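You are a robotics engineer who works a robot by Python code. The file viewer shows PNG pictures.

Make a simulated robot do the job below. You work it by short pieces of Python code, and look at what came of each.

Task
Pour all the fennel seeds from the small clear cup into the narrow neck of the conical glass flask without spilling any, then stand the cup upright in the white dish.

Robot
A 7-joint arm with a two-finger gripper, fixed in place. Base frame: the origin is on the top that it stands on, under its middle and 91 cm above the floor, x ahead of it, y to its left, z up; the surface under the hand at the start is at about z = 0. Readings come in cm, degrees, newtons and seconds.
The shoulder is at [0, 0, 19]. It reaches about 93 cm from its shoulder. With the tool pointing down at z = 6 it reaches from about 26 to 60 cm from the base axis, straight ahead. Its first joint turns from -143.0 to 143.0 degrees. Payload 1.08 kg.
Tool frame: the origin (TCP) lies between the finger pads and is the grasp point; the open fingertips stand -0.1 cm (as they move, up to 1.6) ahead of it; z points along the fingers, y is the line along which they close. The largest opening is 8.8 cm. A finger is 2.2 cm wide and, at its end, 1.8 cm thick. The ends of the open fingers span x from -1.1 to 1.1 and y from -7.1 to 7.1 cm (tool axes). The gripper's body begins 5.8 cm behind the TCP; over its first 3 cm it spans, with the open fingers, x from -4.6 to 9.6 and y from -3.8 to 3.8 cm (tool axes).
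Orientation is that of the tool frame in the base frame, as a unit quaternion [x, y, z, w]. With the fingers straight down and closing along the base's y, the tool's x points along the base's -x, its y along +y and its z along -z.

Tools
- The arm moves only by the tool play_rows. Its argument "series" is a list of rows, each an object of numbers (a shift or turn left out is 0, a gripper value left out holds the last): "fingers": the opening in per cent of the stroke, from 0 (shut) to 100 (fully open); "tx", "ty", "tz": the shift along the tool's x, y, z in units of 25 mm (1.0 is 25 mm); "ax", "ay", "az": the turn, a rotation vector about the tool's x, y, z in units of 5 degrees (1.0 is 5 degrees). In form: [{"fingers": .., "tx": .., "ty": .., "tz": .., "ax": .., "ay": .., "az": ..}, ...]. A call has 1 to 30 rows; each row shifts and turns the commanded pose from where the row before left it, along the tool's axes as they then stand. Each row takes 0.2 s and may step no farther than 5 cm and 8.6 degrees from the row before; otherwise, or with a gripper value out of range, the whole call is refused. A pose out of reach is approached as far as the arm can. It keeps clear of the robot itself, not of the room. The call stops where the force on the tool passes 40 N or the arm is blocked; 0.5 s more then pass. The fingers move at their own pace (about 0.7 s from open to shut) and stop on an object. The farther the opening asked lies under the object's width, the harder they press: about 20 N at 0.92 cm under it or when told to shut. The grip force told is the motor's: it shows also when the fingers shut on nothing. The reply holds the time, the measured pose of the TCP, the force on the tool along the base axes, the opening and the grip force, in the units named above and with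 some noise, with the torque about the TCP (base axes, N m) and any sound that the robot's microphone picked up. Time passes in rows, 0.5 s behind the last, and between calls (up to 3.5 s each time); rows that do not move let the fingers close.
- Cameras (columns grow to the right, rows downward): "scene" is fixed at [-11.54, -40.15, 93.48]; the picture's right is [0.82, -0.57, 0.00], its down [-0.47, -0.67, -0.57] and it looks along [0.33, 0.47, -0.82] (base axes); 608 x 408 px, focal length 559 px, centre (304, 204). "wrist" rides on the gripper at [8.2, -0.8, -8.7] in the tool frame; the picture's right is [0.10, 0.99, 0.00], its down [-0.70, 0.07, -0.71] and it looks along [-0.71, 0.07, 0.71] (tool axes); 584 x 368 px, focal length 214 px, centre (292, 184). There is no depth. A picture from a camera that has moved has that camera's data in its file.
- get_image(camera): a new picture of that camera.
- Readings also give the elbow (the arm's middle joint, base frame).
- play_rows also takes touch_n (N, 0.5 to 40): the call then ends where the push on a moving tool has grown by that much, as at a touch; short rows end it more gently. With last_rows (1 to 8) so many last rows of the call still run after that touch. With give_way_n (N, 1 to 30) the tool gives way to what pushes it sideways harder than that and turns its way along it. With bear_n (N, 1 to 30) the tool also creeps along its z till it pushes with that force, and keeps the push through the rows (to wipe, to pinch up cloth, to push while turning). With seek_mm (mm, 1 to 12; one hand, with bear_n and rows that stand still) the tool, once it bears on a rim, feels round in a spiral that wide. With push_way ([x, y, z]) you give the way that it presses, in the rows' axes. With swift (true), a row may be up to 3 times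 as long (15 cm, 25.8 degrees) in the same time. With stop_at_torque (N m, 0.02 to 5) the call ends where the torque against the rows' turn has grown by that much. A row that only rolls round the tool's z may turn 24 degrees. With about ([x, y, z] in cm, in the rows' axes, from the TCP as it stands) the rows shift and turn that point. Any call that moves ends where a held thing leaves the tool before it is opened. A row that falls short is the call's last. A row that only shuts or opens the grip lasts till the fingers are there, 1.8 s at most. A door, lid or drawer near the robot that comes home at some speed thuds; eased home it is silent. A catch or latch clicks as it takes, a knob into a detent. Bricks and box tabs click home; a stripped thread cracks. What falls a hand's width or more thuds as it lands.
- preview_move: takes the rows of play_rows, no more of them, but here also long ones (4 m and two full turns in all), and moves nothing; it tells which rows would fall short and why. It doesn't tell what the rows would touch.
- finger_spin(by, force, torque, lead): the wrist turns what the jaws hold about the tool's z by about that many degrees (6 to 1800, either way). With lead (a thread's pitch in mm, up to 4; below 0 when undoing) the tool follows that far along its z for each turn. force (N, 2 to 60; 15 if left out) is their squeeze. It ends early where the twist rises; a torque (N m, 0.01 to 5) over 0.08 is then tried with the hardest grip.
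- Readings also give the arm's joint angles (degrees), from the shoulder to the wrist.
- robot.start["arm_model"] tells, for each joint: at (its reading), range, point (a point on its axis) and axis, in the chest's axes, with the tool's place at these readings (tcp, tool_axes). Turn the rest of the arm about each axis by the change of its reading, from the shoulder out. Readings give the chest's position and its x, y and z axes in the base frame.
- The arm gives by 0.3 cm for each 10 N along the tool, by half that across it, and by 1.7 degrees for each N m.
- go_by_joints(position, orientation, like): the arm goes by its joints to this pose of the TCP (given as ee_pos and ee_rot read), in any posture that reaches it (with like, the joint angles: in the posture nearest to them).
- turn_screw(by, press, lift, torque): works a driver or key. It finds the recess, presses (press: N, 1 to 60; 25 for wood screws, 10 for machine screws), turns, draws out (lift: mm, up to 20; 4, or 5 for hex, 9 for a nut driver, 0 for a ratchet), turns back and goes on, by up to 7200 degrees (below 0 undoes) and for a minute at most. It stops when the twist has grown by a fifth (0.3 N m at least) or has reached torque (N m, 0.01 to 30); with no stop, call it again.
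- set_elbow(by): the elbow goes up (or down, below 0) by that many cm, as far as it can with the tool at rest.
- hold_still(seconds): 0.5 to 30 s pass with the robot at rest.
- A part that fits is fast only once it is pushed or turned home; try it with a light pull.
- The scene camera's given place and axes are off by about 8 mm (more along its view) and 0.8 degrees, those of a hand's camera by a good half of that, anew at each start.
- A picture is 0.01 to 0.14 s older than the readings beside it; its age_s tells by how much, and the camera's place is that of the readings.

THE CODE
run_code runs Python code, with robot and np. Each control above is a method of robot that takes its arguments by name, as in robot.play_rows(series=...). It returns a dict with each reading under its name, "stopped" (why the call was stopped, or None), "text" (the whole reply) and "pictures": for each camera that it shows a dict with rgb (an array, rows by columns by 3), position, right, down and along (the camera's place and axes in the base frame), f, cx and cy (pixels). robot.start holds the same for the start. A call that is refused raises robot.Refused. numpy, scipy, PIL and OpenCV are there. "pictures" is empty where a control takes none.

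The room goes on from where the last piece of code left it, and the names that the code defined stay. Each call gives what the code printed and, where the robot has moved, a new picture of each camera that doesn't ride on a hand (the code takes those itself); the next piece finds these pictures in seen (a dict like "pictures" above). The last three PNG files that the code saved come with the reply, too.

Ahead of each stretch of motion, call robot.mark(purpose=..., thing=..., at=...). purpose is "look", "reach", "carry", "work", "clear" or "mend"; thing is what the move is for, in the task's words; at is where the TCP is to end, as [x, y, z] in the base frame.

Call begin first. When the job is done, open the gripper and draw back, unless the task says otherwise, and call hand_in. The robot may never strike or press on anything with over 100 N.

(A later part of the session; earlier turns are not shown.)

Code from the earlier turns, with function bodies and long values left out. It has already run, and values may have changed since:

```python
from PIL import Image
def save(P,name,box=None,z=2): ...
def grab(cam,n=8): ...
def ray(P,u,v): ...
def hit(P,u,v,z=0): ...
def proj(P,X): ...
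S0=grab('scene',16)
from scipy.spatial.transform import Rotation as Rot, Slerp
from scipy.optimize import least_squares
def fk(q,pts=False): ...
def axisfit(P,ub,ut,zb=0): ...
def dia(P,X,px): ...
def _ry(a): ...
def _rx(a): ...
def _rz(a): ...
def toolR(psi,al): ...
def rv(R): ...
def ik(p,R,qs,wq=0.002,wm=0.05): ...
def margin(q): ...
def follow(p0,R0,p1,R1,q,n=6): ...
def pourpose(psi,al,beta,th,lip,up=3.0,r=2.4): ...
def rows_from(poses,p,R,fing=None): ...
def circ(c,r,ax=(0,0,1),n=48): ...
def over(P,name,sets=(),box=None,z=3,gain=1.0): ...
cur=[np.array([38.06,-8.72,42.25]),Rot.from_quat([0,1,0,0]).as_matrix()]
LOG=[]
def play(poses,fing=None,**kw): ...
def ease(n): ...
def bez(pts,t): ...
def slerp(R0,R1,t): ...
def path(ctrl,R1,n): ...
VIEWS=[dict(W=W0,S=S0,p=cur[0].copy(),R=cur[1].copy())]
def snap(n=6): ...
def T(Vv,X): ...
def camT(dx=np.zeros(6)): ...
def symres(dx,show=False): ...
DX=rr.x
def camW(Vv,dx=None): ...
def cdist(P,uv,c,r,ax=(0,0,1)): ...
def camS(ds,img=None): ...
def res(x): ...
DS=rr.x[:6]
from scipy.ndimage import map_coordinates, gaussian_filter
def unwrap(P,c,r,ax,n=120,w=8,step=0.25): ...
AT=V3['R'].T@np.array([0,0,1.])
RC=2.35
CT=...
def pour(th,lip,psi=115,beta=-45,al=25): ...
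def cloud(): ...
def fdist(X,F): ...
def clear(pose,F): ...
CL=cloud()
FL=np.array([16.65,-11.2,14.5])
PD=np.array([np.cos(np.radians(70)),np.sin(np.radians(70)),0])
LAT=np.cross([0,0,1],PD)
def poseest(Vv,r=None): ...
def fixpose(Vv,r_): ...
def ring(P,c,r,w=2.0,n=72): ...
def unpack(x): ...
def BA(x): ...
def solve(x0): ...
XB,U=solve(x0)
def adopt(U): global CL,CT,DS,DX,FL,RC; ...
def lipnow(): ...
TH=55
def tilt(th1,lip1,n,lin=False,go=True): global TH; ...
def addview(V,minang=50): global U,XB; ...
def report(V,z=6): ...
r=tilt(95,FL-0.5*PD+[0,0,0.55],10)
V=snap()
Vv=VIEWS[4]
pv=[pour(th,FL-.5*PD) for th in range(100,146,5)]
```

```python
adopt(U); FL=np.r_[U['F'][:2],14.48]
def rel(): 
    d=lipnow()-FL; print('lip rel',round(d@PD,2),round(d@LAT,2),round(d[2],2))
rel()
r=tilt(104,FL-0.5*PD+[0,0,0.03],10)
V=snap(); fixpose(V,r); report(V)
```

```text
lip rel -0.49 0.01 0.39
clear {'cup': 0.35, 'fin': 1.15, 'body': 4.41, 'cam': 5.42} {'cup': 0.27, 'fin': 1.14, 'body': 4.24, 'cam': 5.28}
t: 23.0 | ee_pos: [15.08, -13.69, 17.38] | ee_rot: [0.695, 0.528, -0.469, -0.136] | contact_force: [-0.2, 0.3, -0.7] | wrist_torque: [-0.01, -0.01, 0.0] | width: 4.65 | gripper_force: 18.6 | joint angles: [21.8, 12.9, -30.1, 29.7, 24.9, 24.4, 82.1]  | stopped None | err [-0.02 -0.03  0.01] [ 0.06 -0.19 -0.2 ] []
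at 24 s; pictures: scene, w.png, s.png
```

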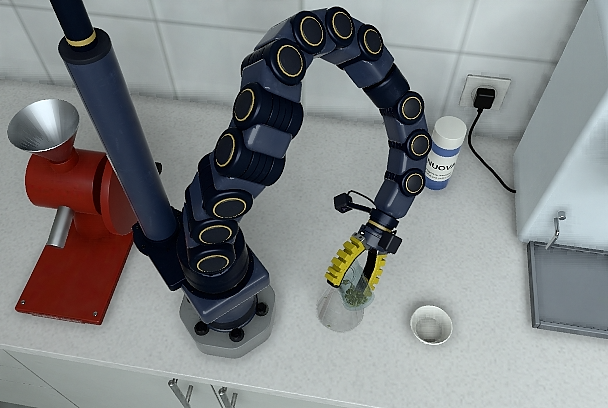

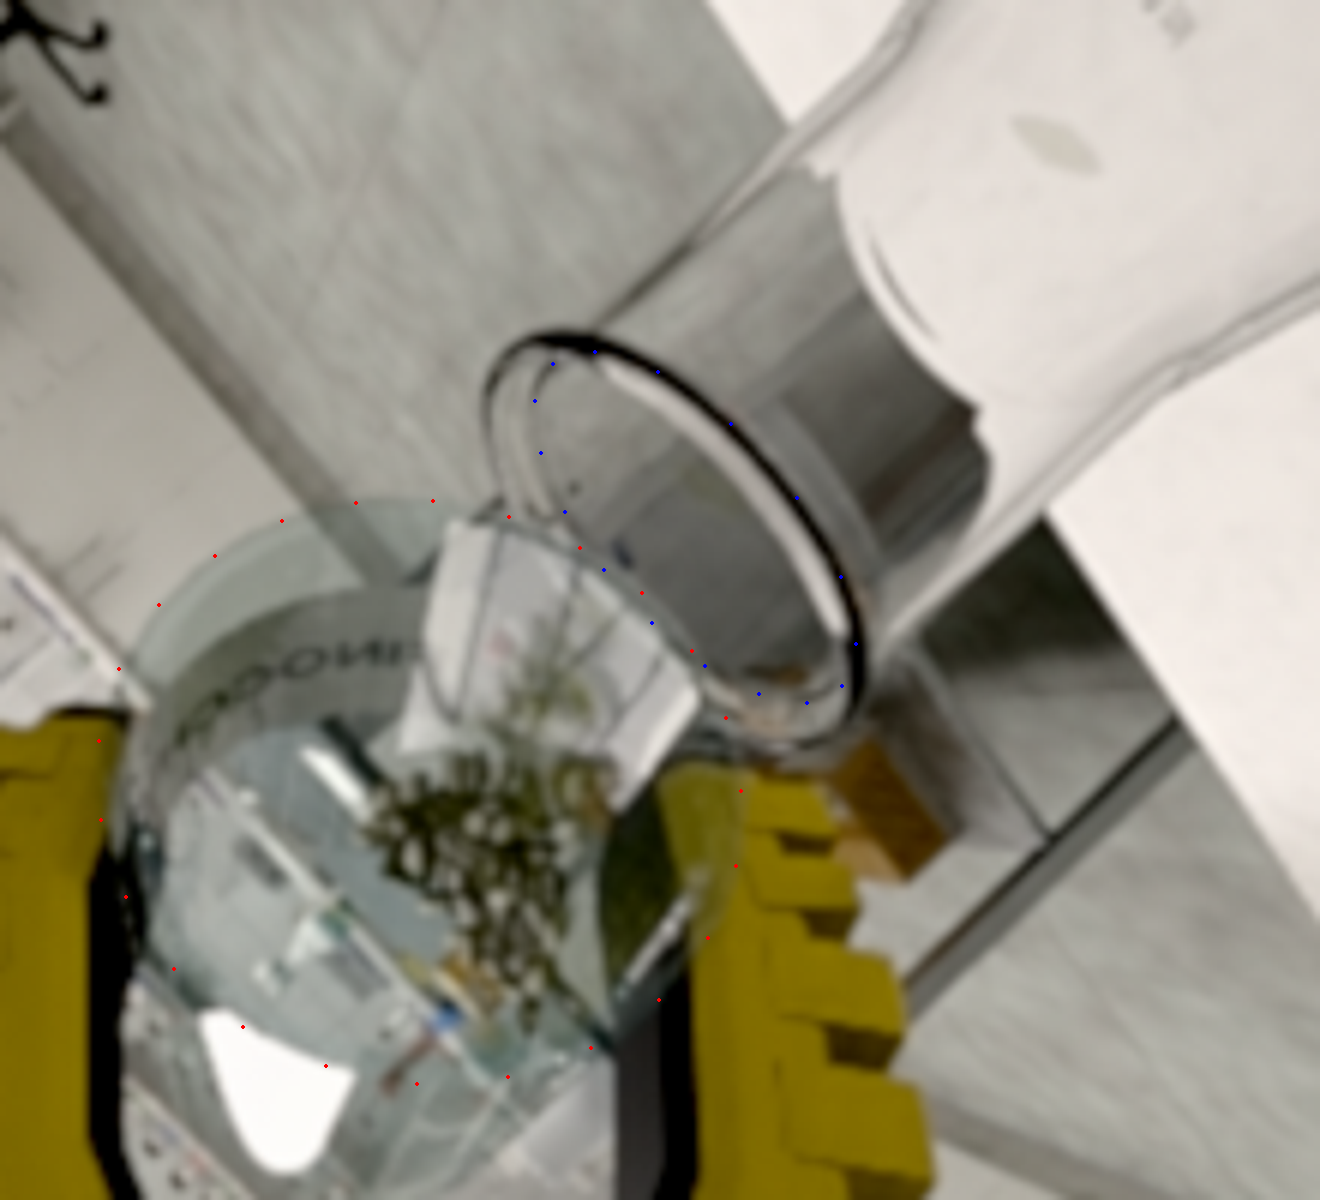

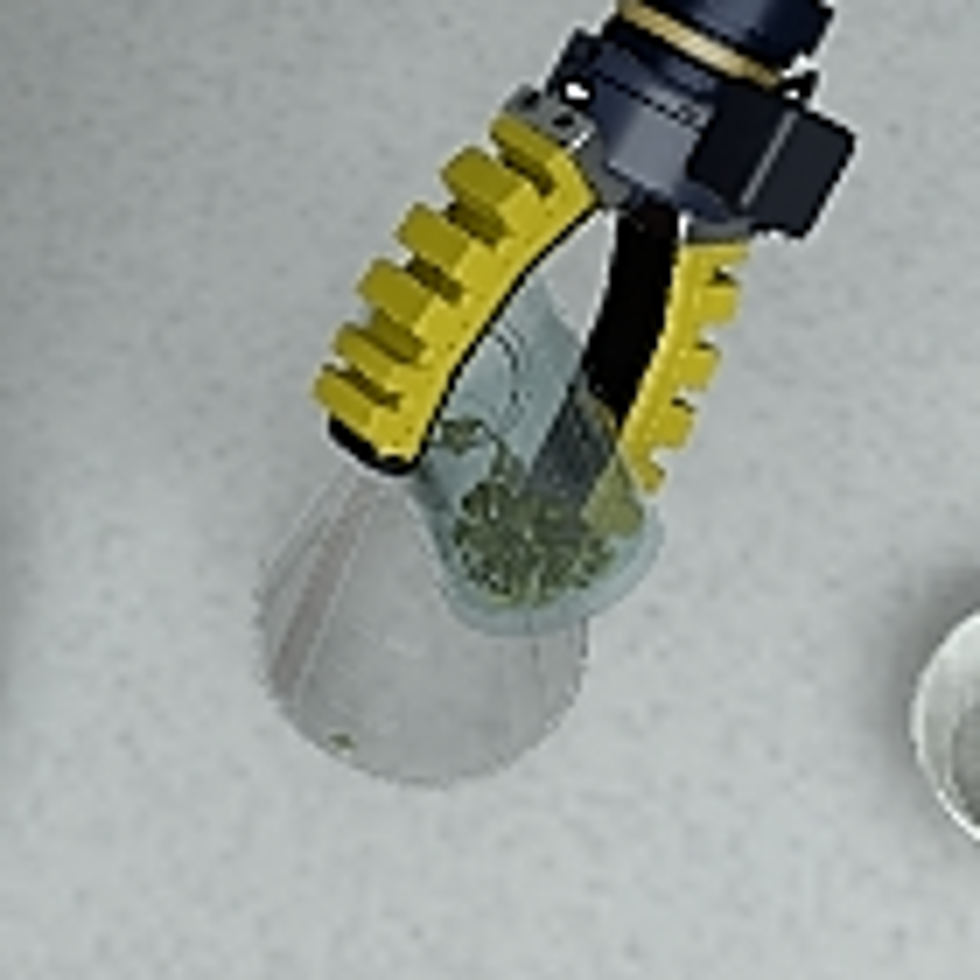

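```python
def strip(n=6,skip=1):
    ims=[]
    for i in range(n):
        for k in range(skip): P=grab('wrist',1)
        a=255*(P['rgb'][40:200,240:420]/255)**.65
        ims.append(Image.fromarray(a.astype(np.uint8)).resize((540,480),Image.BICUBIC))
    im=Image.new('RGB',(540*3,480*((n+2)//3)))
    for i,x in enumerate(ims): im.paste(x,(540*(i%3),480*(i//3)))
    im.save('w.png'); over(grab('scene',1),'s.png',[],(280,220,420,360),7)
strip()
```

```text
at 24 s; pictures: w.png, s.png
```

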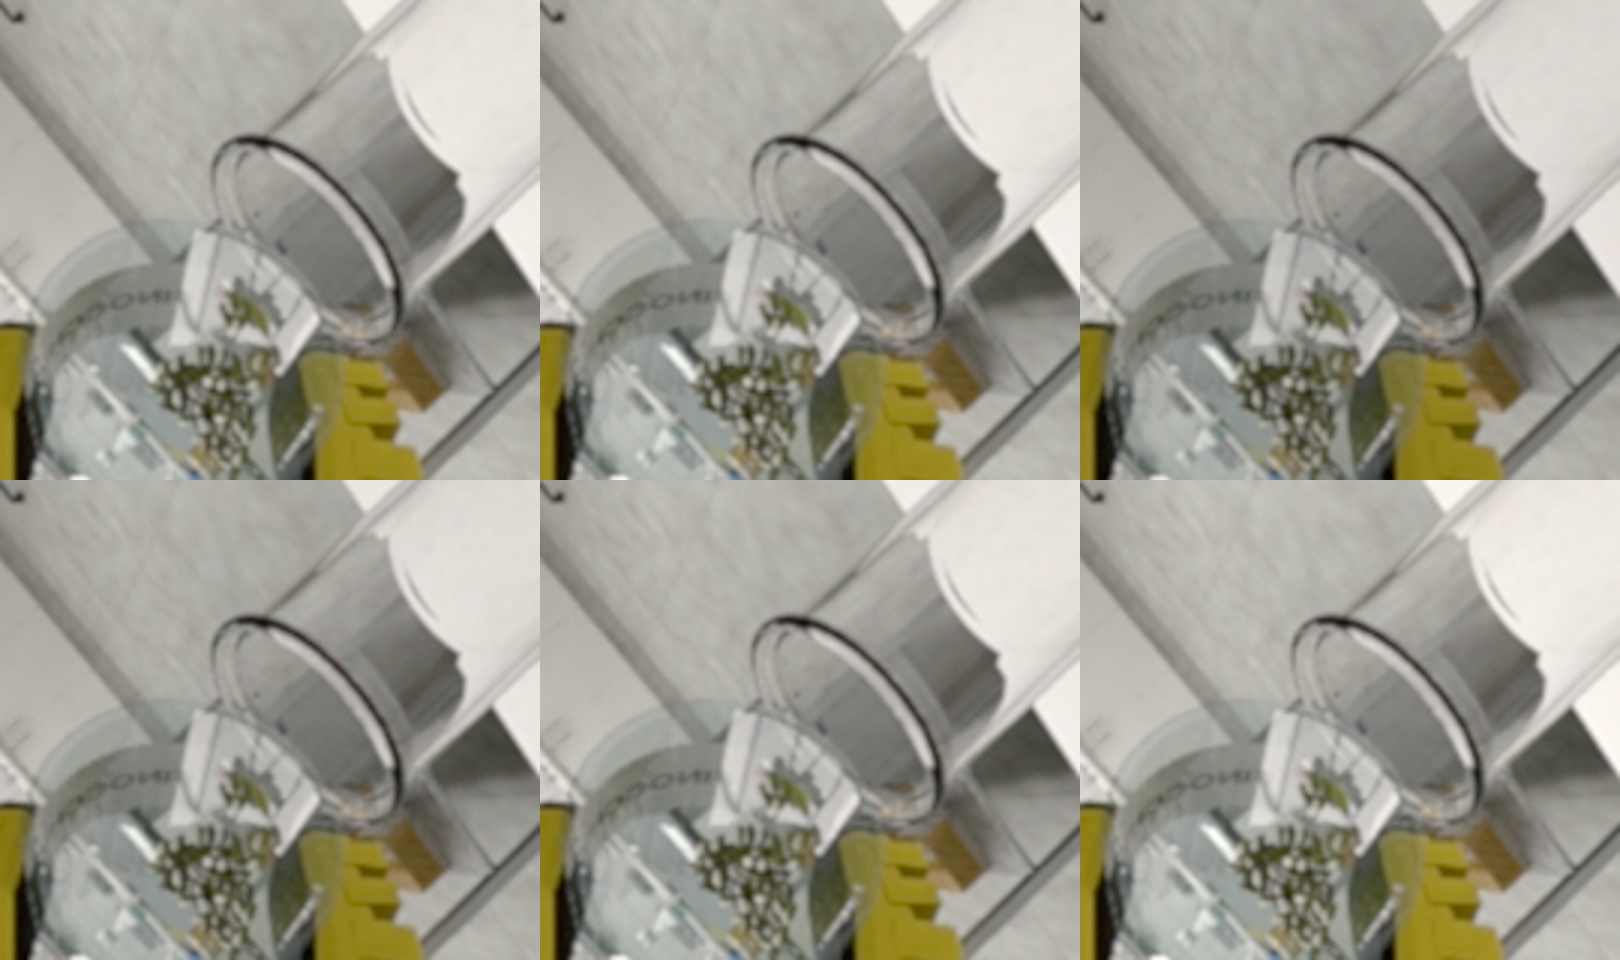

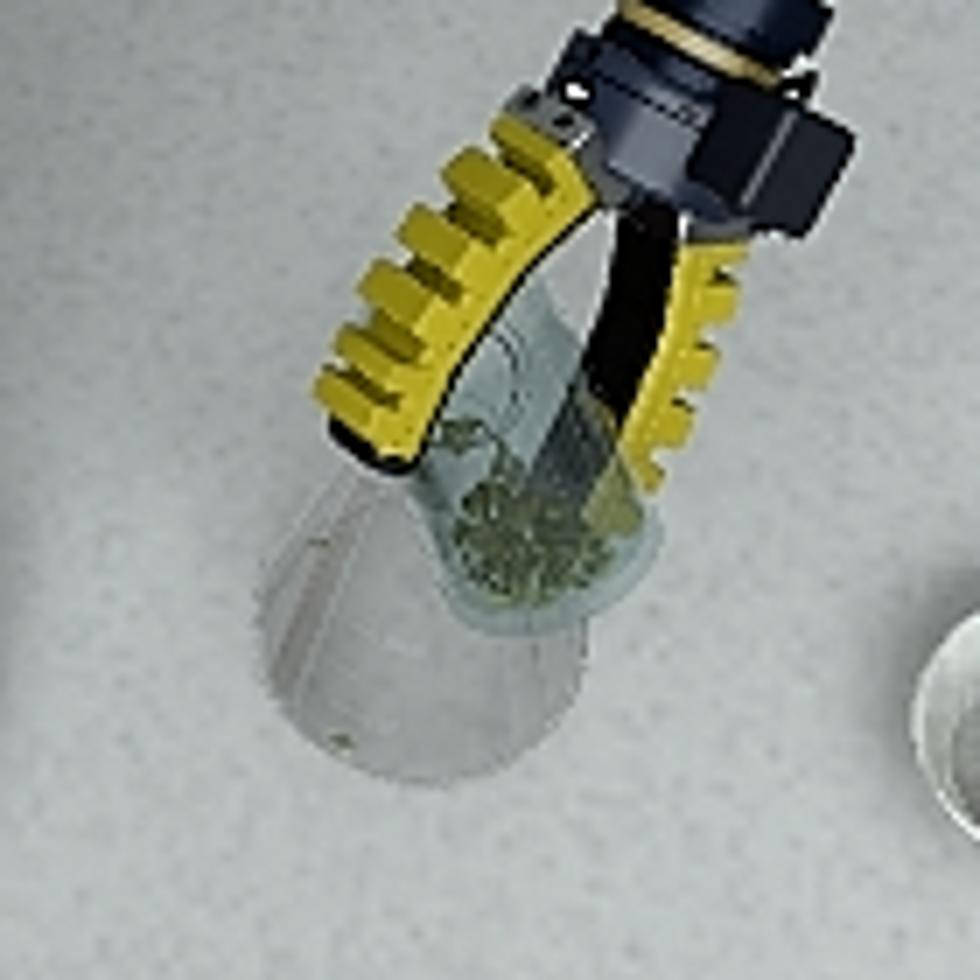

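```python
def relfit(V):
    Cw=camW(V); F=U['F'].copy()
    for it in range(2):
        E=[]
        for c,r_ in ((F,U['ri']),(F+[0,0,U['dzo']],U['ro'])):
            X=circ(c,r_,n=96); d=(Cw['position']-c)*[1,1,0]; d/=np.linalg.norm(d); cc=((X-c)/r_)@d
            side=(cc>-.5)&((cc<.3)|(r_>1.7))
            I,Q,s=unwrap(Cw,c,r_,(0,0,1),96,2.6,0.1); j=I.mean(-1).argmin(1); ok=(j>1)&(j<len(s)-2)&side; E.append(Q[np.arange(96),j][ok])
        rr=least_squares(lambda x:np.r_[cdist(Cw,E[0],x,U['ri']),cdist(Cw,E[1],x+[0,0,U['dzo']],U['ro']),(x-U['F'])/.3],F,loss='soft_l1',f_scale=.5); F=rr.x
    rimp=T(V,circ(CT,RC,AT,720)); lp=rimp[rimp[:,2].argmin()]; d=lp-F-[0,0,.26]
    print('seen lip rel: fwd %.2f lat %.2f up %.2f'%(d@PD,d@LAT,d[2]),'F',F.round(2),len(E[0]),len(E[1]))
relfit(V)
r=tilt(109,FL-0.5*PD+0.04*LAT+[0,0,-0.02],18,lin=True)
strip(6,2); V=snap(2); fixpose(V,r); relfit(V)
```

```text
seen lip rel: fwd -0.45 lat 0.01 up 0.12 F [ 16.25 -10.83  14.15] 15 60
clear {'cup': 0.29, 'fin': 1.15, 'body': 4.15, 'cam': 5.21} {'cup': 0.31, 'fin': 1.16, 'body': 4.08, 'cam': 5.16}
t: 27.9 | ee_pos: [15.23, -13.38, 17.46] | ee_rot: [0.691, 0.506, -0.504, -0.114] | contact_force: [0.6, -0.6, -0.2] | wrist_torque: [0.02, 0.01, 0.02] | width: 4.65 | gripper_force: 18.5 | joint angles: [20.3, 13.7, -30.4, 29.2, 22.8, 25.1, 88.6]  | stopped None | err [ 0.08  0.02 -0.08] [-0.23  0.11  0.03] []
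seen lip rel: fwd -0.50 lat 0.05 up -0.09 F [ 16.33 -10.73  14.22] 18 63
at 28 s; pictures: scene, w.png, s.png
```

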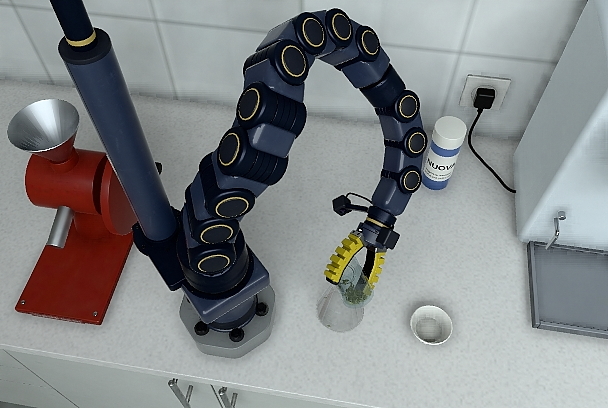

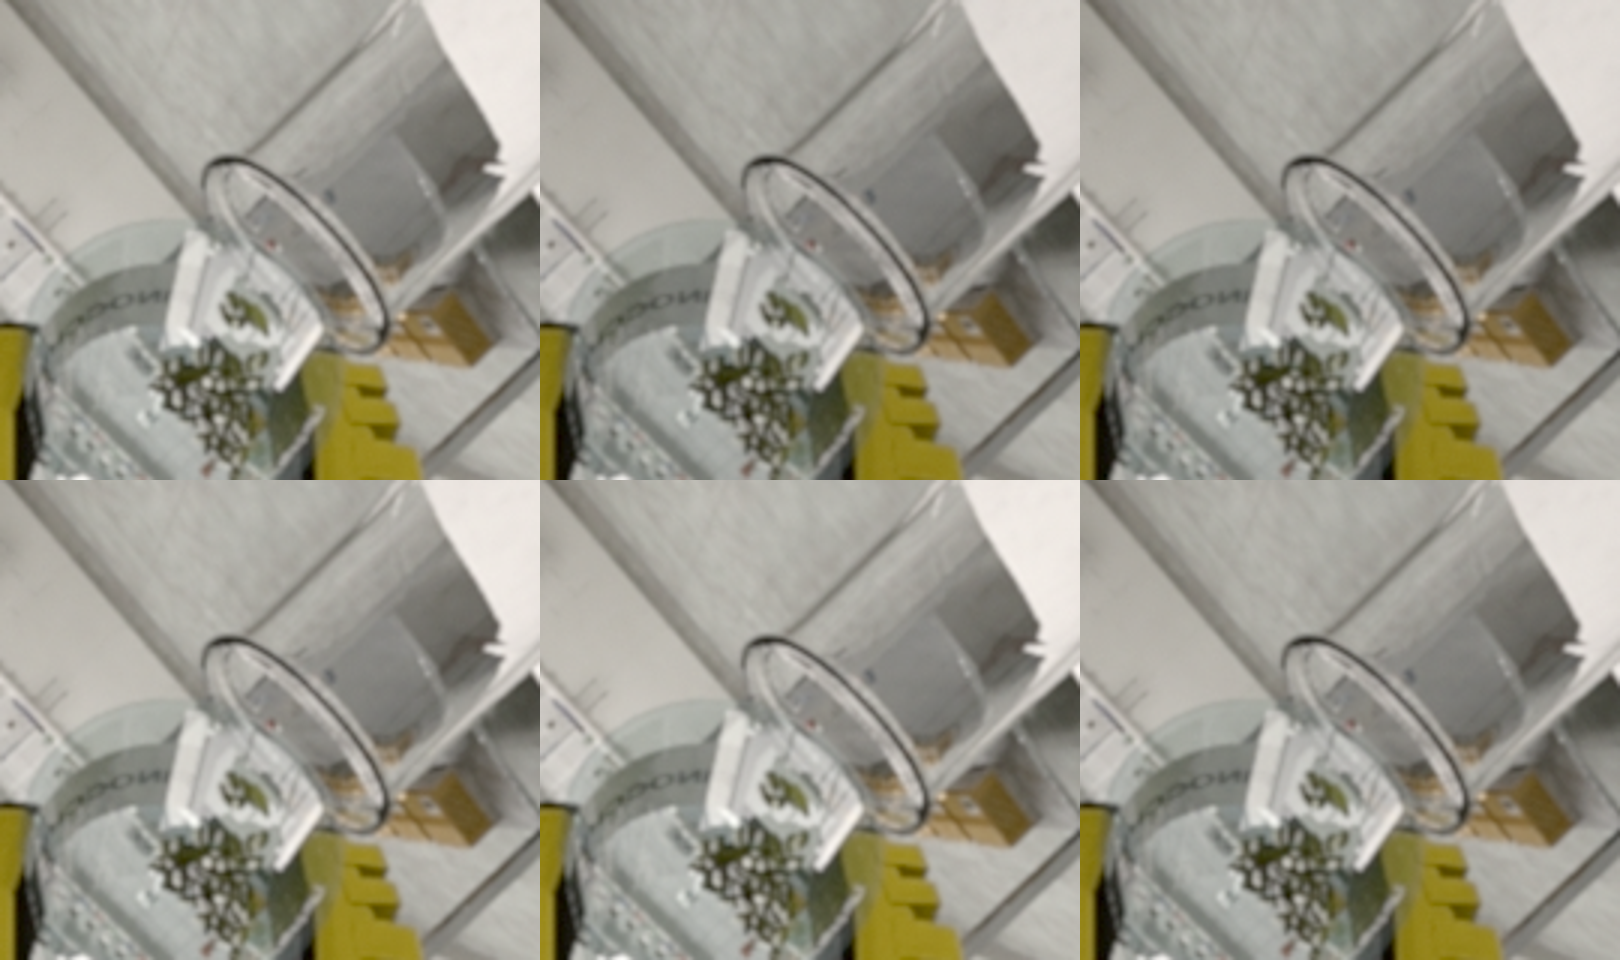

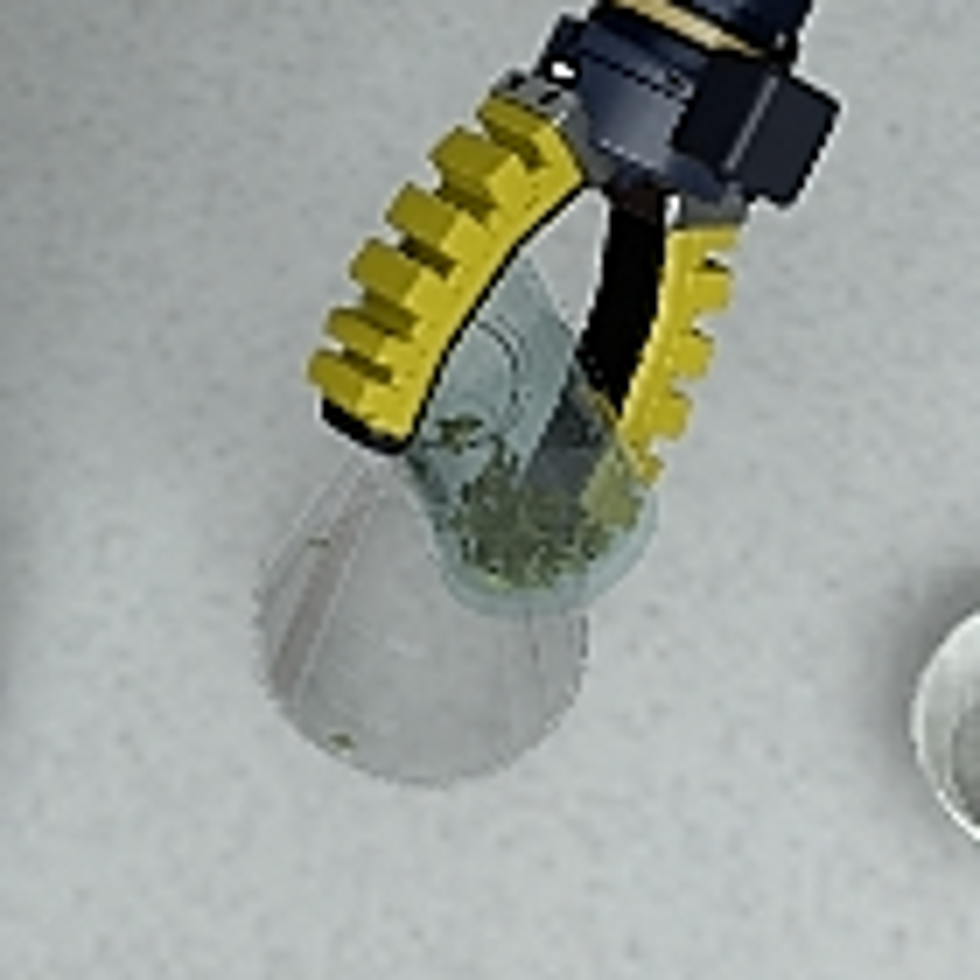

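```python
r=tilt(115,FL-0.5*PD+0.0*LAT+[0,0,-0.03],18,lin=True)
strip(3,3); V=snap(2); fixpose(V,r); relfit(V)
```

```text
clear {'cup': 0.36, 'fin': 1.2, 'body': 4.02, 'cam': 5.12} {'cup': 0.36, 'fin': 1.24, 'body': 3.98, 'cam': 5.1}
t: 31.8 | ee_pos: [15.25, -12.92, 17.59] | ee_rot: [0.685, 0.479, -0.541, -0.091] | contact_force: [0.0, 1.1, -0.9] | wrist_torque: [-0.02, -0.01, 0.01] | width: 4.65 | gripper_force: 18.9 | joint angles: [19.1, 14.5, -30.6, 28.7, 20.2, 26.1, 95.7]  | stopped None | err [-0.05  0.18 -0.17] [-0.04  0.36  0.03] []
seen lip rel: fwd -0.24 lat 0.00 up -0.05 F [ 16.17 -10.95  14.14] 13 61
at 32 s; pictures: scene, w.png, s.png
```

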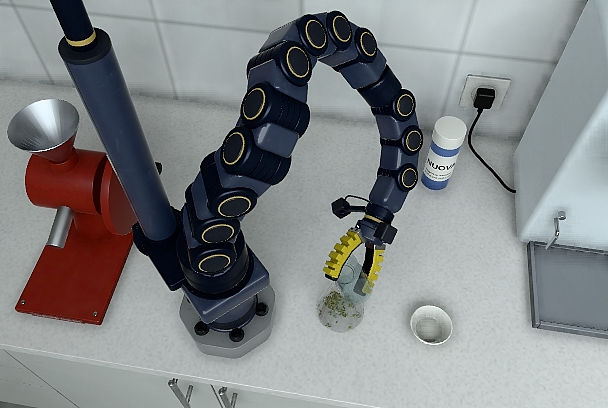

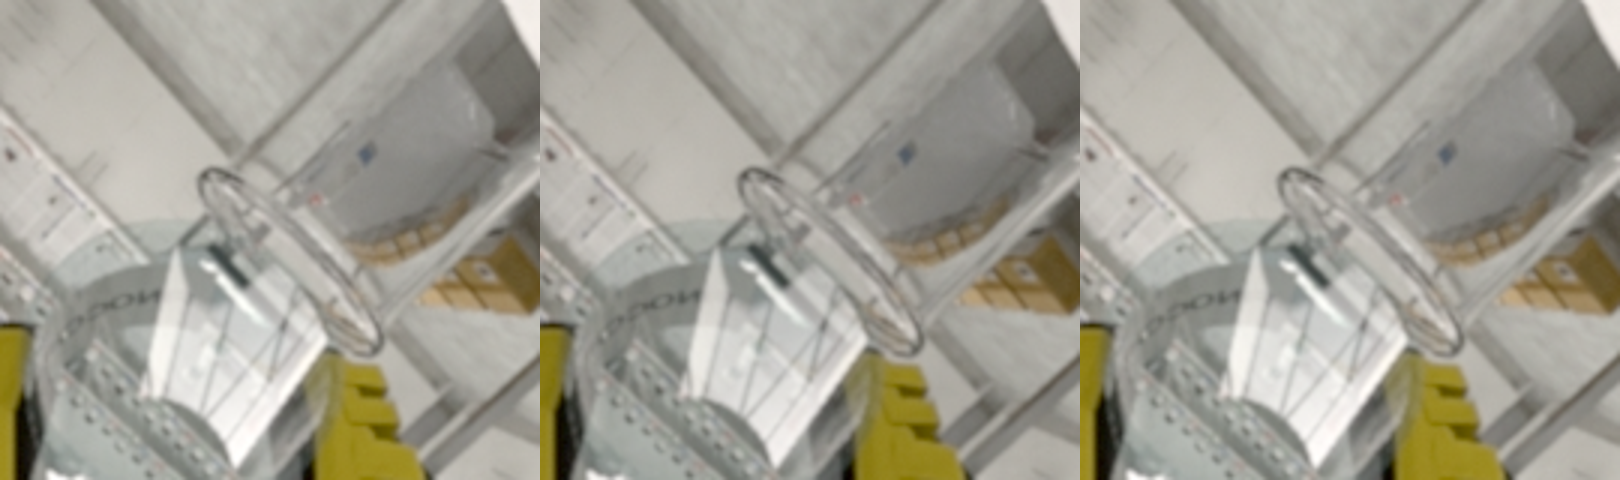

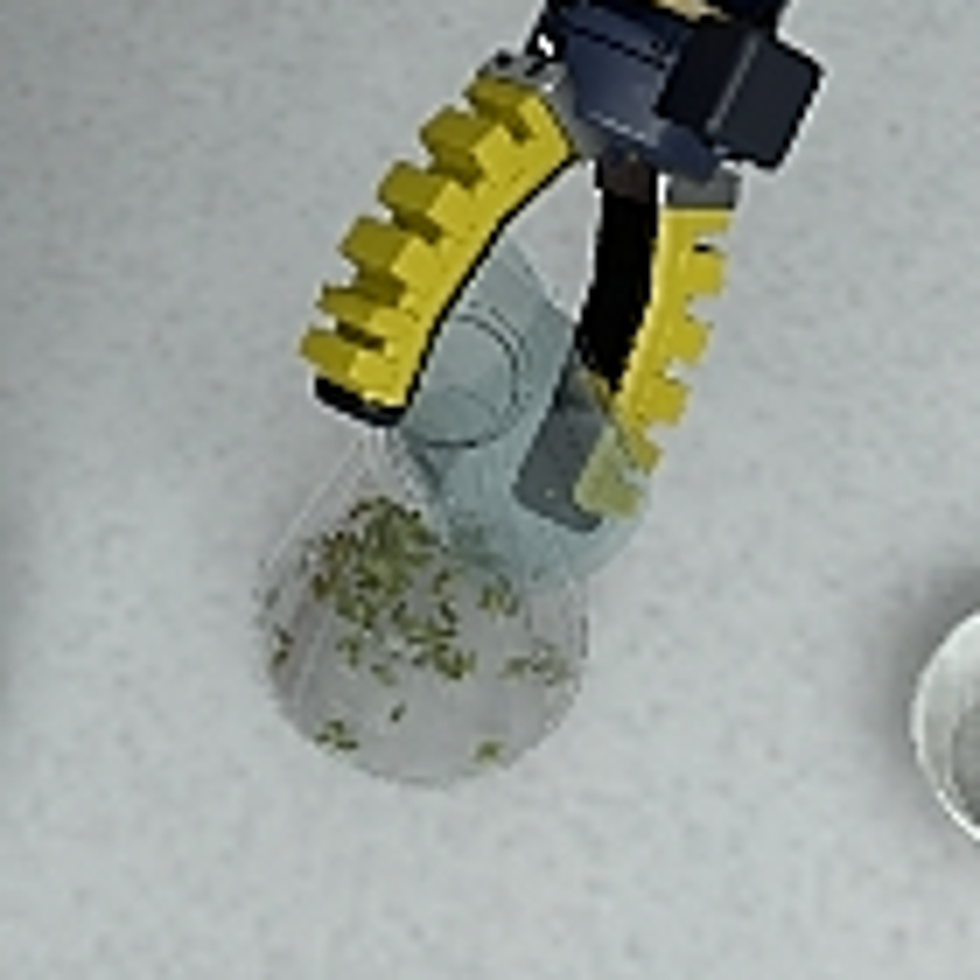

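```python
Wn=grab('wrist',4); Sn=grab('scene',8)
over(Wn,'a.png',[],(235,85,385,245),7,1.4)
over(Sn,'b.png',[],(230,170,520,408),5,1.5)
d=np.clip(128+3*(Sn['rgb']-S0['rgb']),0,255); over(dict(Sn,rgb=d),'c.png',[],None,2.5)
```

```text
at 32 s; pictures: a.png, b.png, c.png
```

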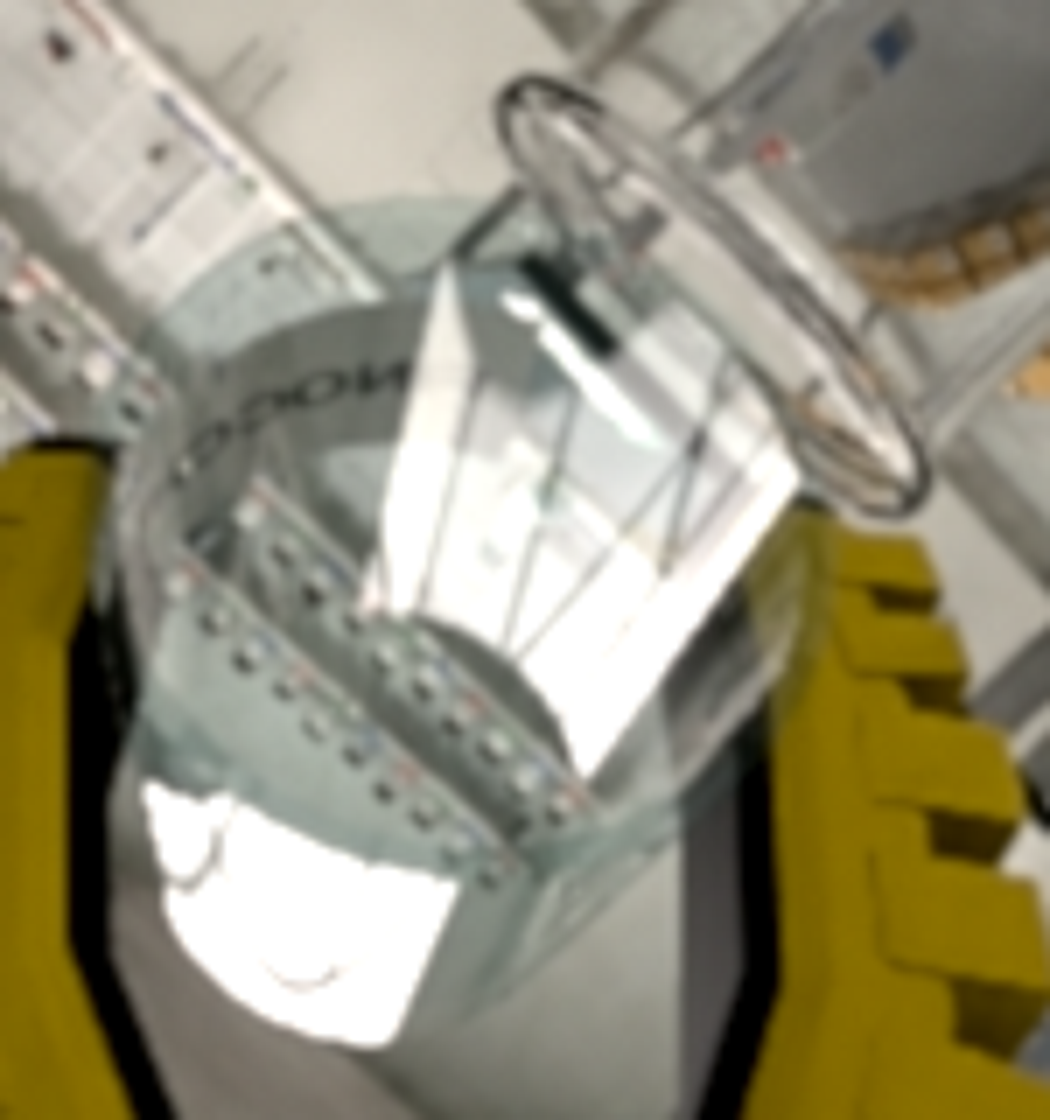

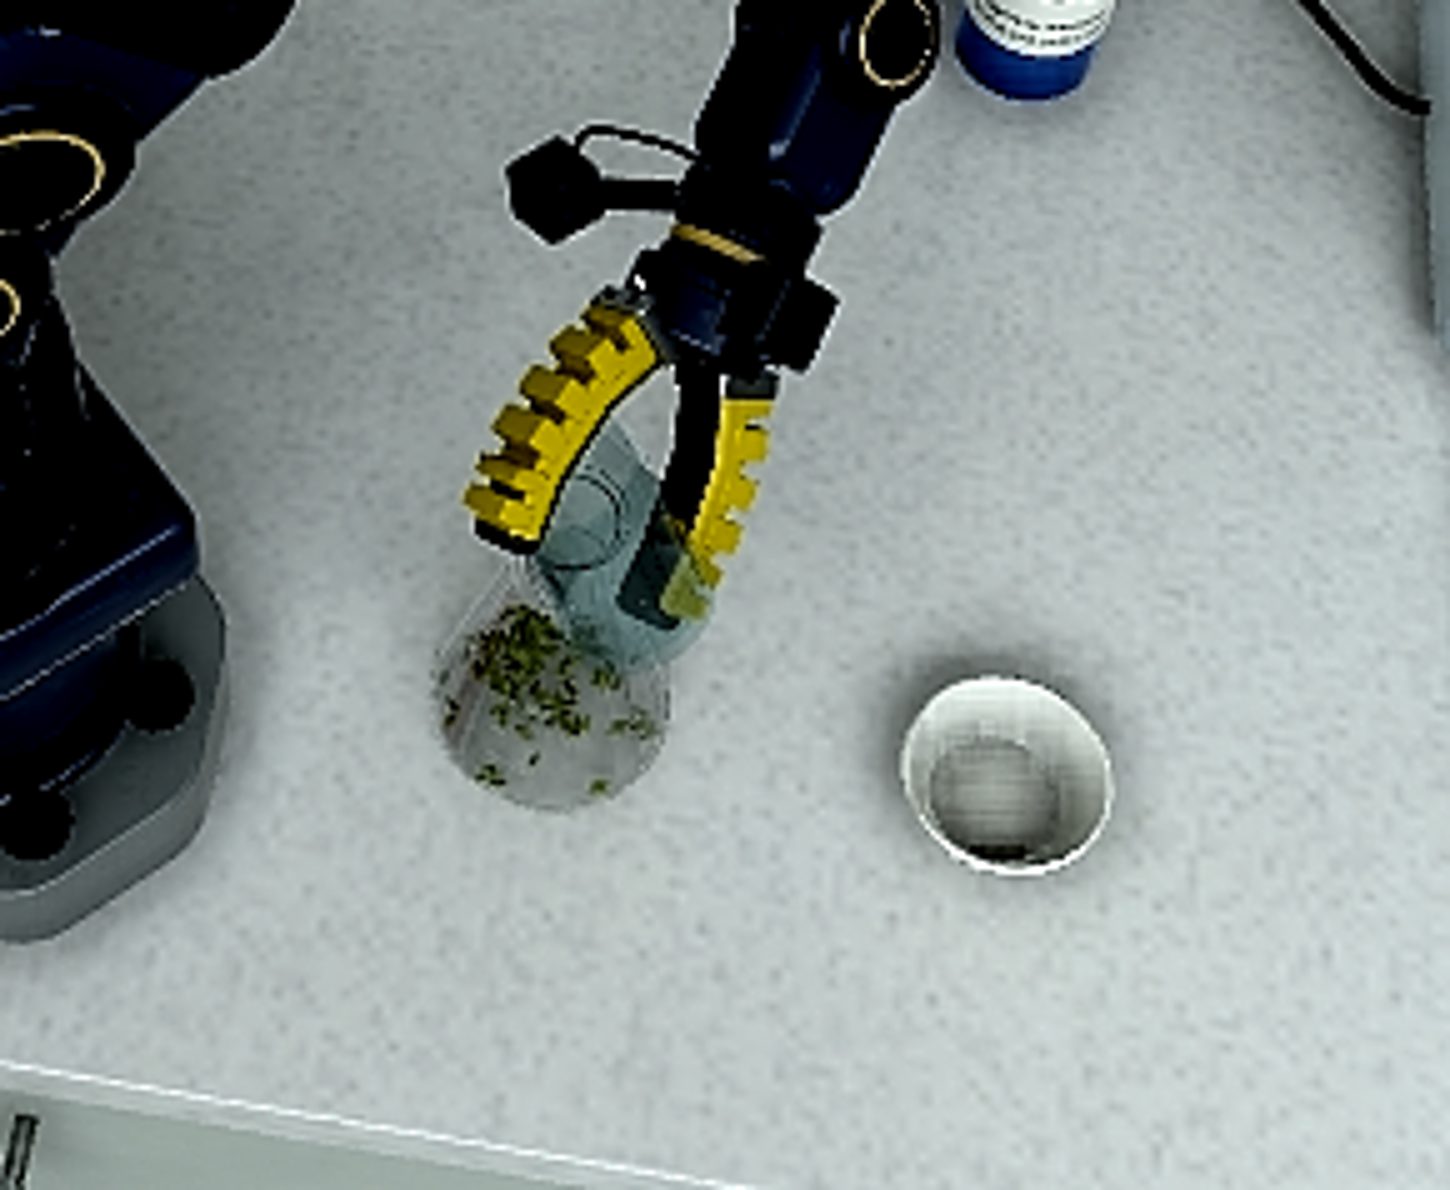

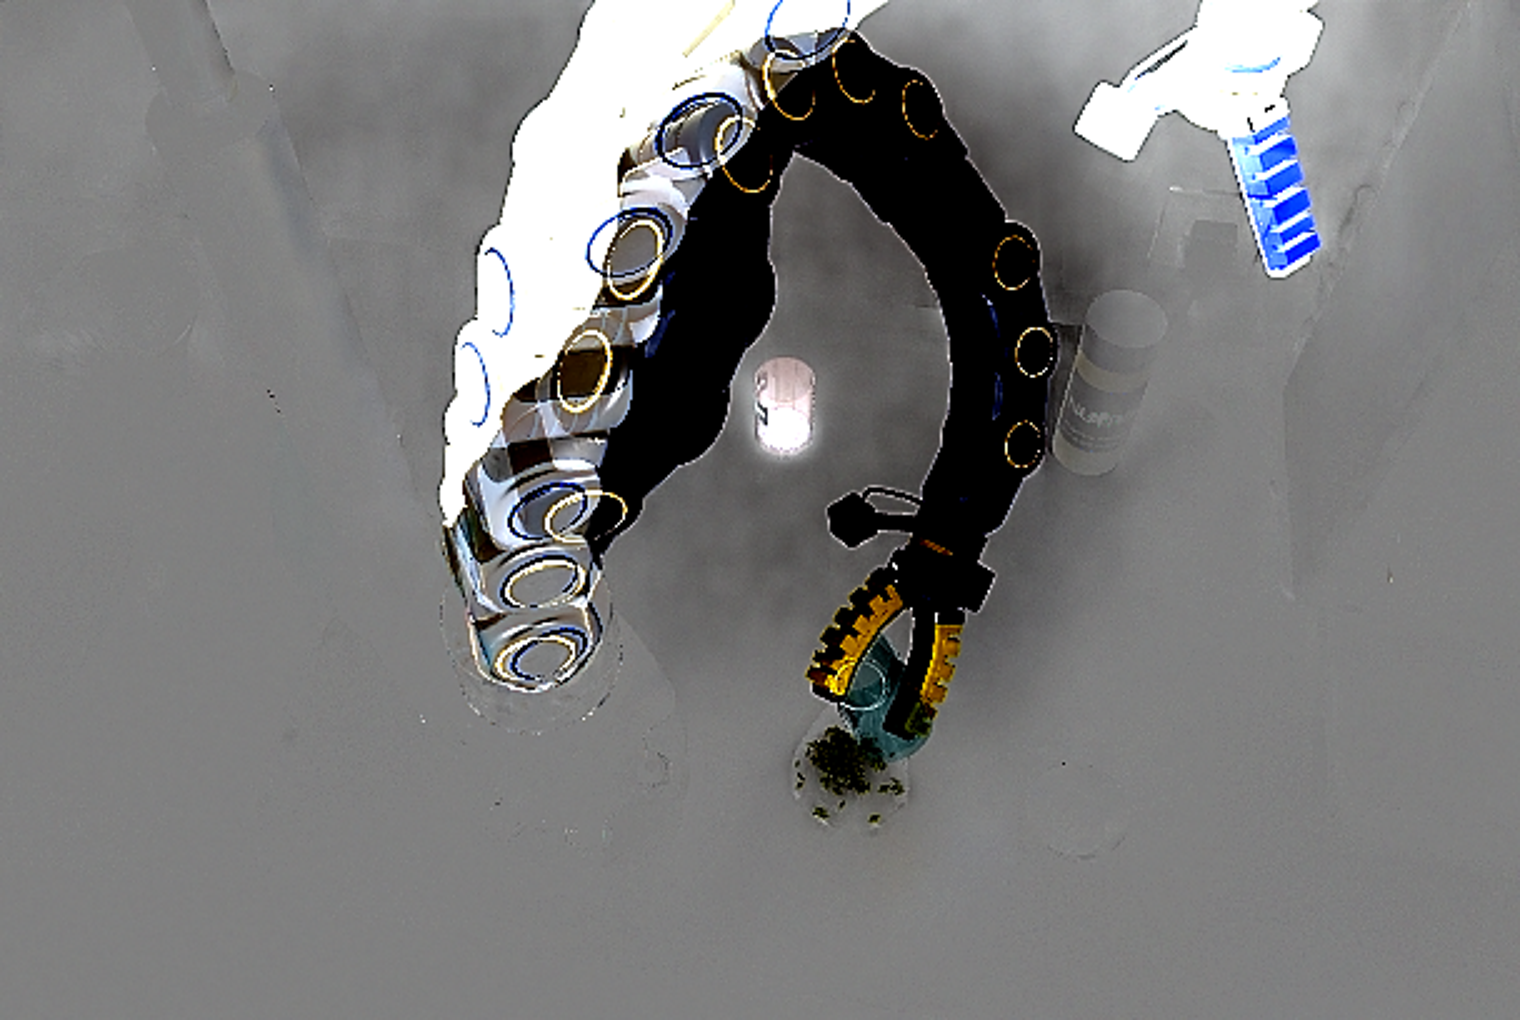

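```python
DISH=np.r_[U['D'],U['zf']]
def upright(psi):
    R0=toolR(psi,25); return Rot.from_rotvec(np.cross(R0@AT,[0,0,1])).as_matrix()@R0
BT=CT-AT*(T(VIEWS[3],CT)[2]); print('cup bottom in tool',BT,DISH)
Rd=upright(65); pd_=DISH-Rd@BT; ph=pd_+[0,0,3.5]
poses=[(bez([cur[0],cur[0]+[0,-1,8],[24,-23,23],ph+[0,0,6],ph],t),slerp(cur[1],Rd,np.clip(t/.92,0,1))) for t in ease(26)]
for P_ in poses[::2]: print(P_[0].round(1),clear(P_,FL))
rw=rows_from(poses+[(pd_,Rd),(pd_-[0,0,.6],Rd),(pd_-9*Rd[:,2]+[0,0,3],Rd)],*cur)
print(max(np.linalg.norm([x['ax'],x['ay'],x['az']]) for x in rw)*5, robot.preview_move(series=rw)['text'])
```

```text
cup bottom in tool [-3.64036565 -0.02283563  1.40650984] [ 26.60433494 -22.91054433   0.41873845]
[ 15.3 -13.1  17.9] {'cup': 0.49, 'fin': 1.34, 'body': 4.13, 'cam': 5.17}
[ 15.4 -13.3  18.8] {'cup': 1.42, 'fin': 2.0, 'body': 5.29, 'cam': 5.94}
[ 15.7 -13.9  20.3] {'cup': 2.98, 'fin': 3.09, 'body': 7.44, 'cam': 7.79}
[ 16.6 -15.   21.5] {'cup': 4.73, 'fin': 4.74, 'body': 10.02, 'cam': 10.38}
[ 18.2 -16.5  22.1] {'cup': 6.38, 'fin': 6.55, 'body': 12.5, 'cam': 13.17}
[ 20.1 -18.4  21.6] {'cup': 7.6, 'fin': 7.87, 'body': 14.38, 'cam': 15.43}
[ 22.1 -20.1  20.1] {'cup': 8.52, 'fin': 7.84, 'body': 15.08, 'cam': 16.32}
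[ 24.  -21.4  17.8] {'cup': 9.46, 'fin': 7.67, 'body': 14.81, 'cam': 16.24}
[ 25.3 -22.2  15.1] {'cup': 10.43, 'fin': 8.09, 'body': 14.3, 'cam': 15.57}
[ 26.2 -22.6  12.5] {'cup': 10.61, 'fin': 8.89, 'body': 14.01, 'cam': 14.76}
[ 26.6 -22.7  10.3] {'cup': 10.24, 'fin': 8.84, 'body': 14.08, 'cam': 14.18}
[ 26.7 -22.7   8.7] {'cup': 9.92, 'fin': 8.5, 'body': 14.06, 'cam': 13.83}
[ 26.7 -22.7   7.9] {'cup': 9.73, 'fin': 8.3, 'body': 13.86, 'cam': 13.61}
7.617776777256288 every row is in reach
at 32 s; pictures: scene
```

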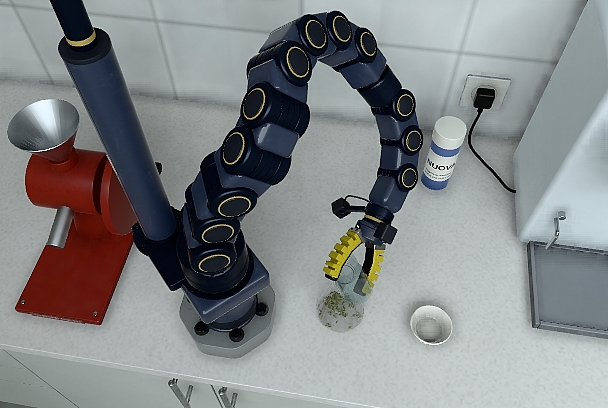

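```python
q=np.array(LOG[-1]['joint angles']); mu=[]
for P_ in poses:
    q,e=ik(*P_,q); X=fk(q,True)[2]; mu.append(((X[:,0]-X[:,1])/2**.5).max())
print(np.round(mu))
assert max(mu)<45
robot.mark(purpose="carry",thing="small clear cup",at=[float(x) for x in pd_])
r=play(poses)
V=snap(); fixpose(V,r)
over(camW(V),'w.png',[T(V,circ(CT,RC,AT,24)),circ(np.r_[U['D'],U['zd']],U['rd'],n=32),circ(DISH,U['rf'],n=24),T(V,circ(BT,2.3,AT,24))],(215,95,375,275),7,1.5)
over(camS(DS,V['S']['rgb']),'s.png',[T(V,circ(CT,RC,AT,16)),T(V,circ(BT,2.3,AT,16))],(300,240,480,380),7)
over(camW(V),'w2.png',[],None,2.5)
```

```text
[25. 26. 26. 26. 27. 28. 29. 30. 32. 33. 35. 36. 38. 39. 40. 40. 41. 41. 41. 41. 41. 41. 41. 41. 41. 41.]
t: 37.2 | ee_pos: [26.69, -22.43, 7.68] | ee_rot: [0.712, 0.453, 0.453, -0.288] | contact_force: [0.1, 0.0, -1.2] | wrist_torque: [0.05, -0.01, 0.02] | width: 4.65 | gripper_force: 18.9 | joint angles: [40.2, 24.9, 24.1, 16.9, 19.2, 30.3, 23.5]  | stopped None | err [-0.05  0.26 -0.13] [-0.25 -0.02 -0.08] []
at 37 s; pictures: scene, w.png, s.png, w2.png
```

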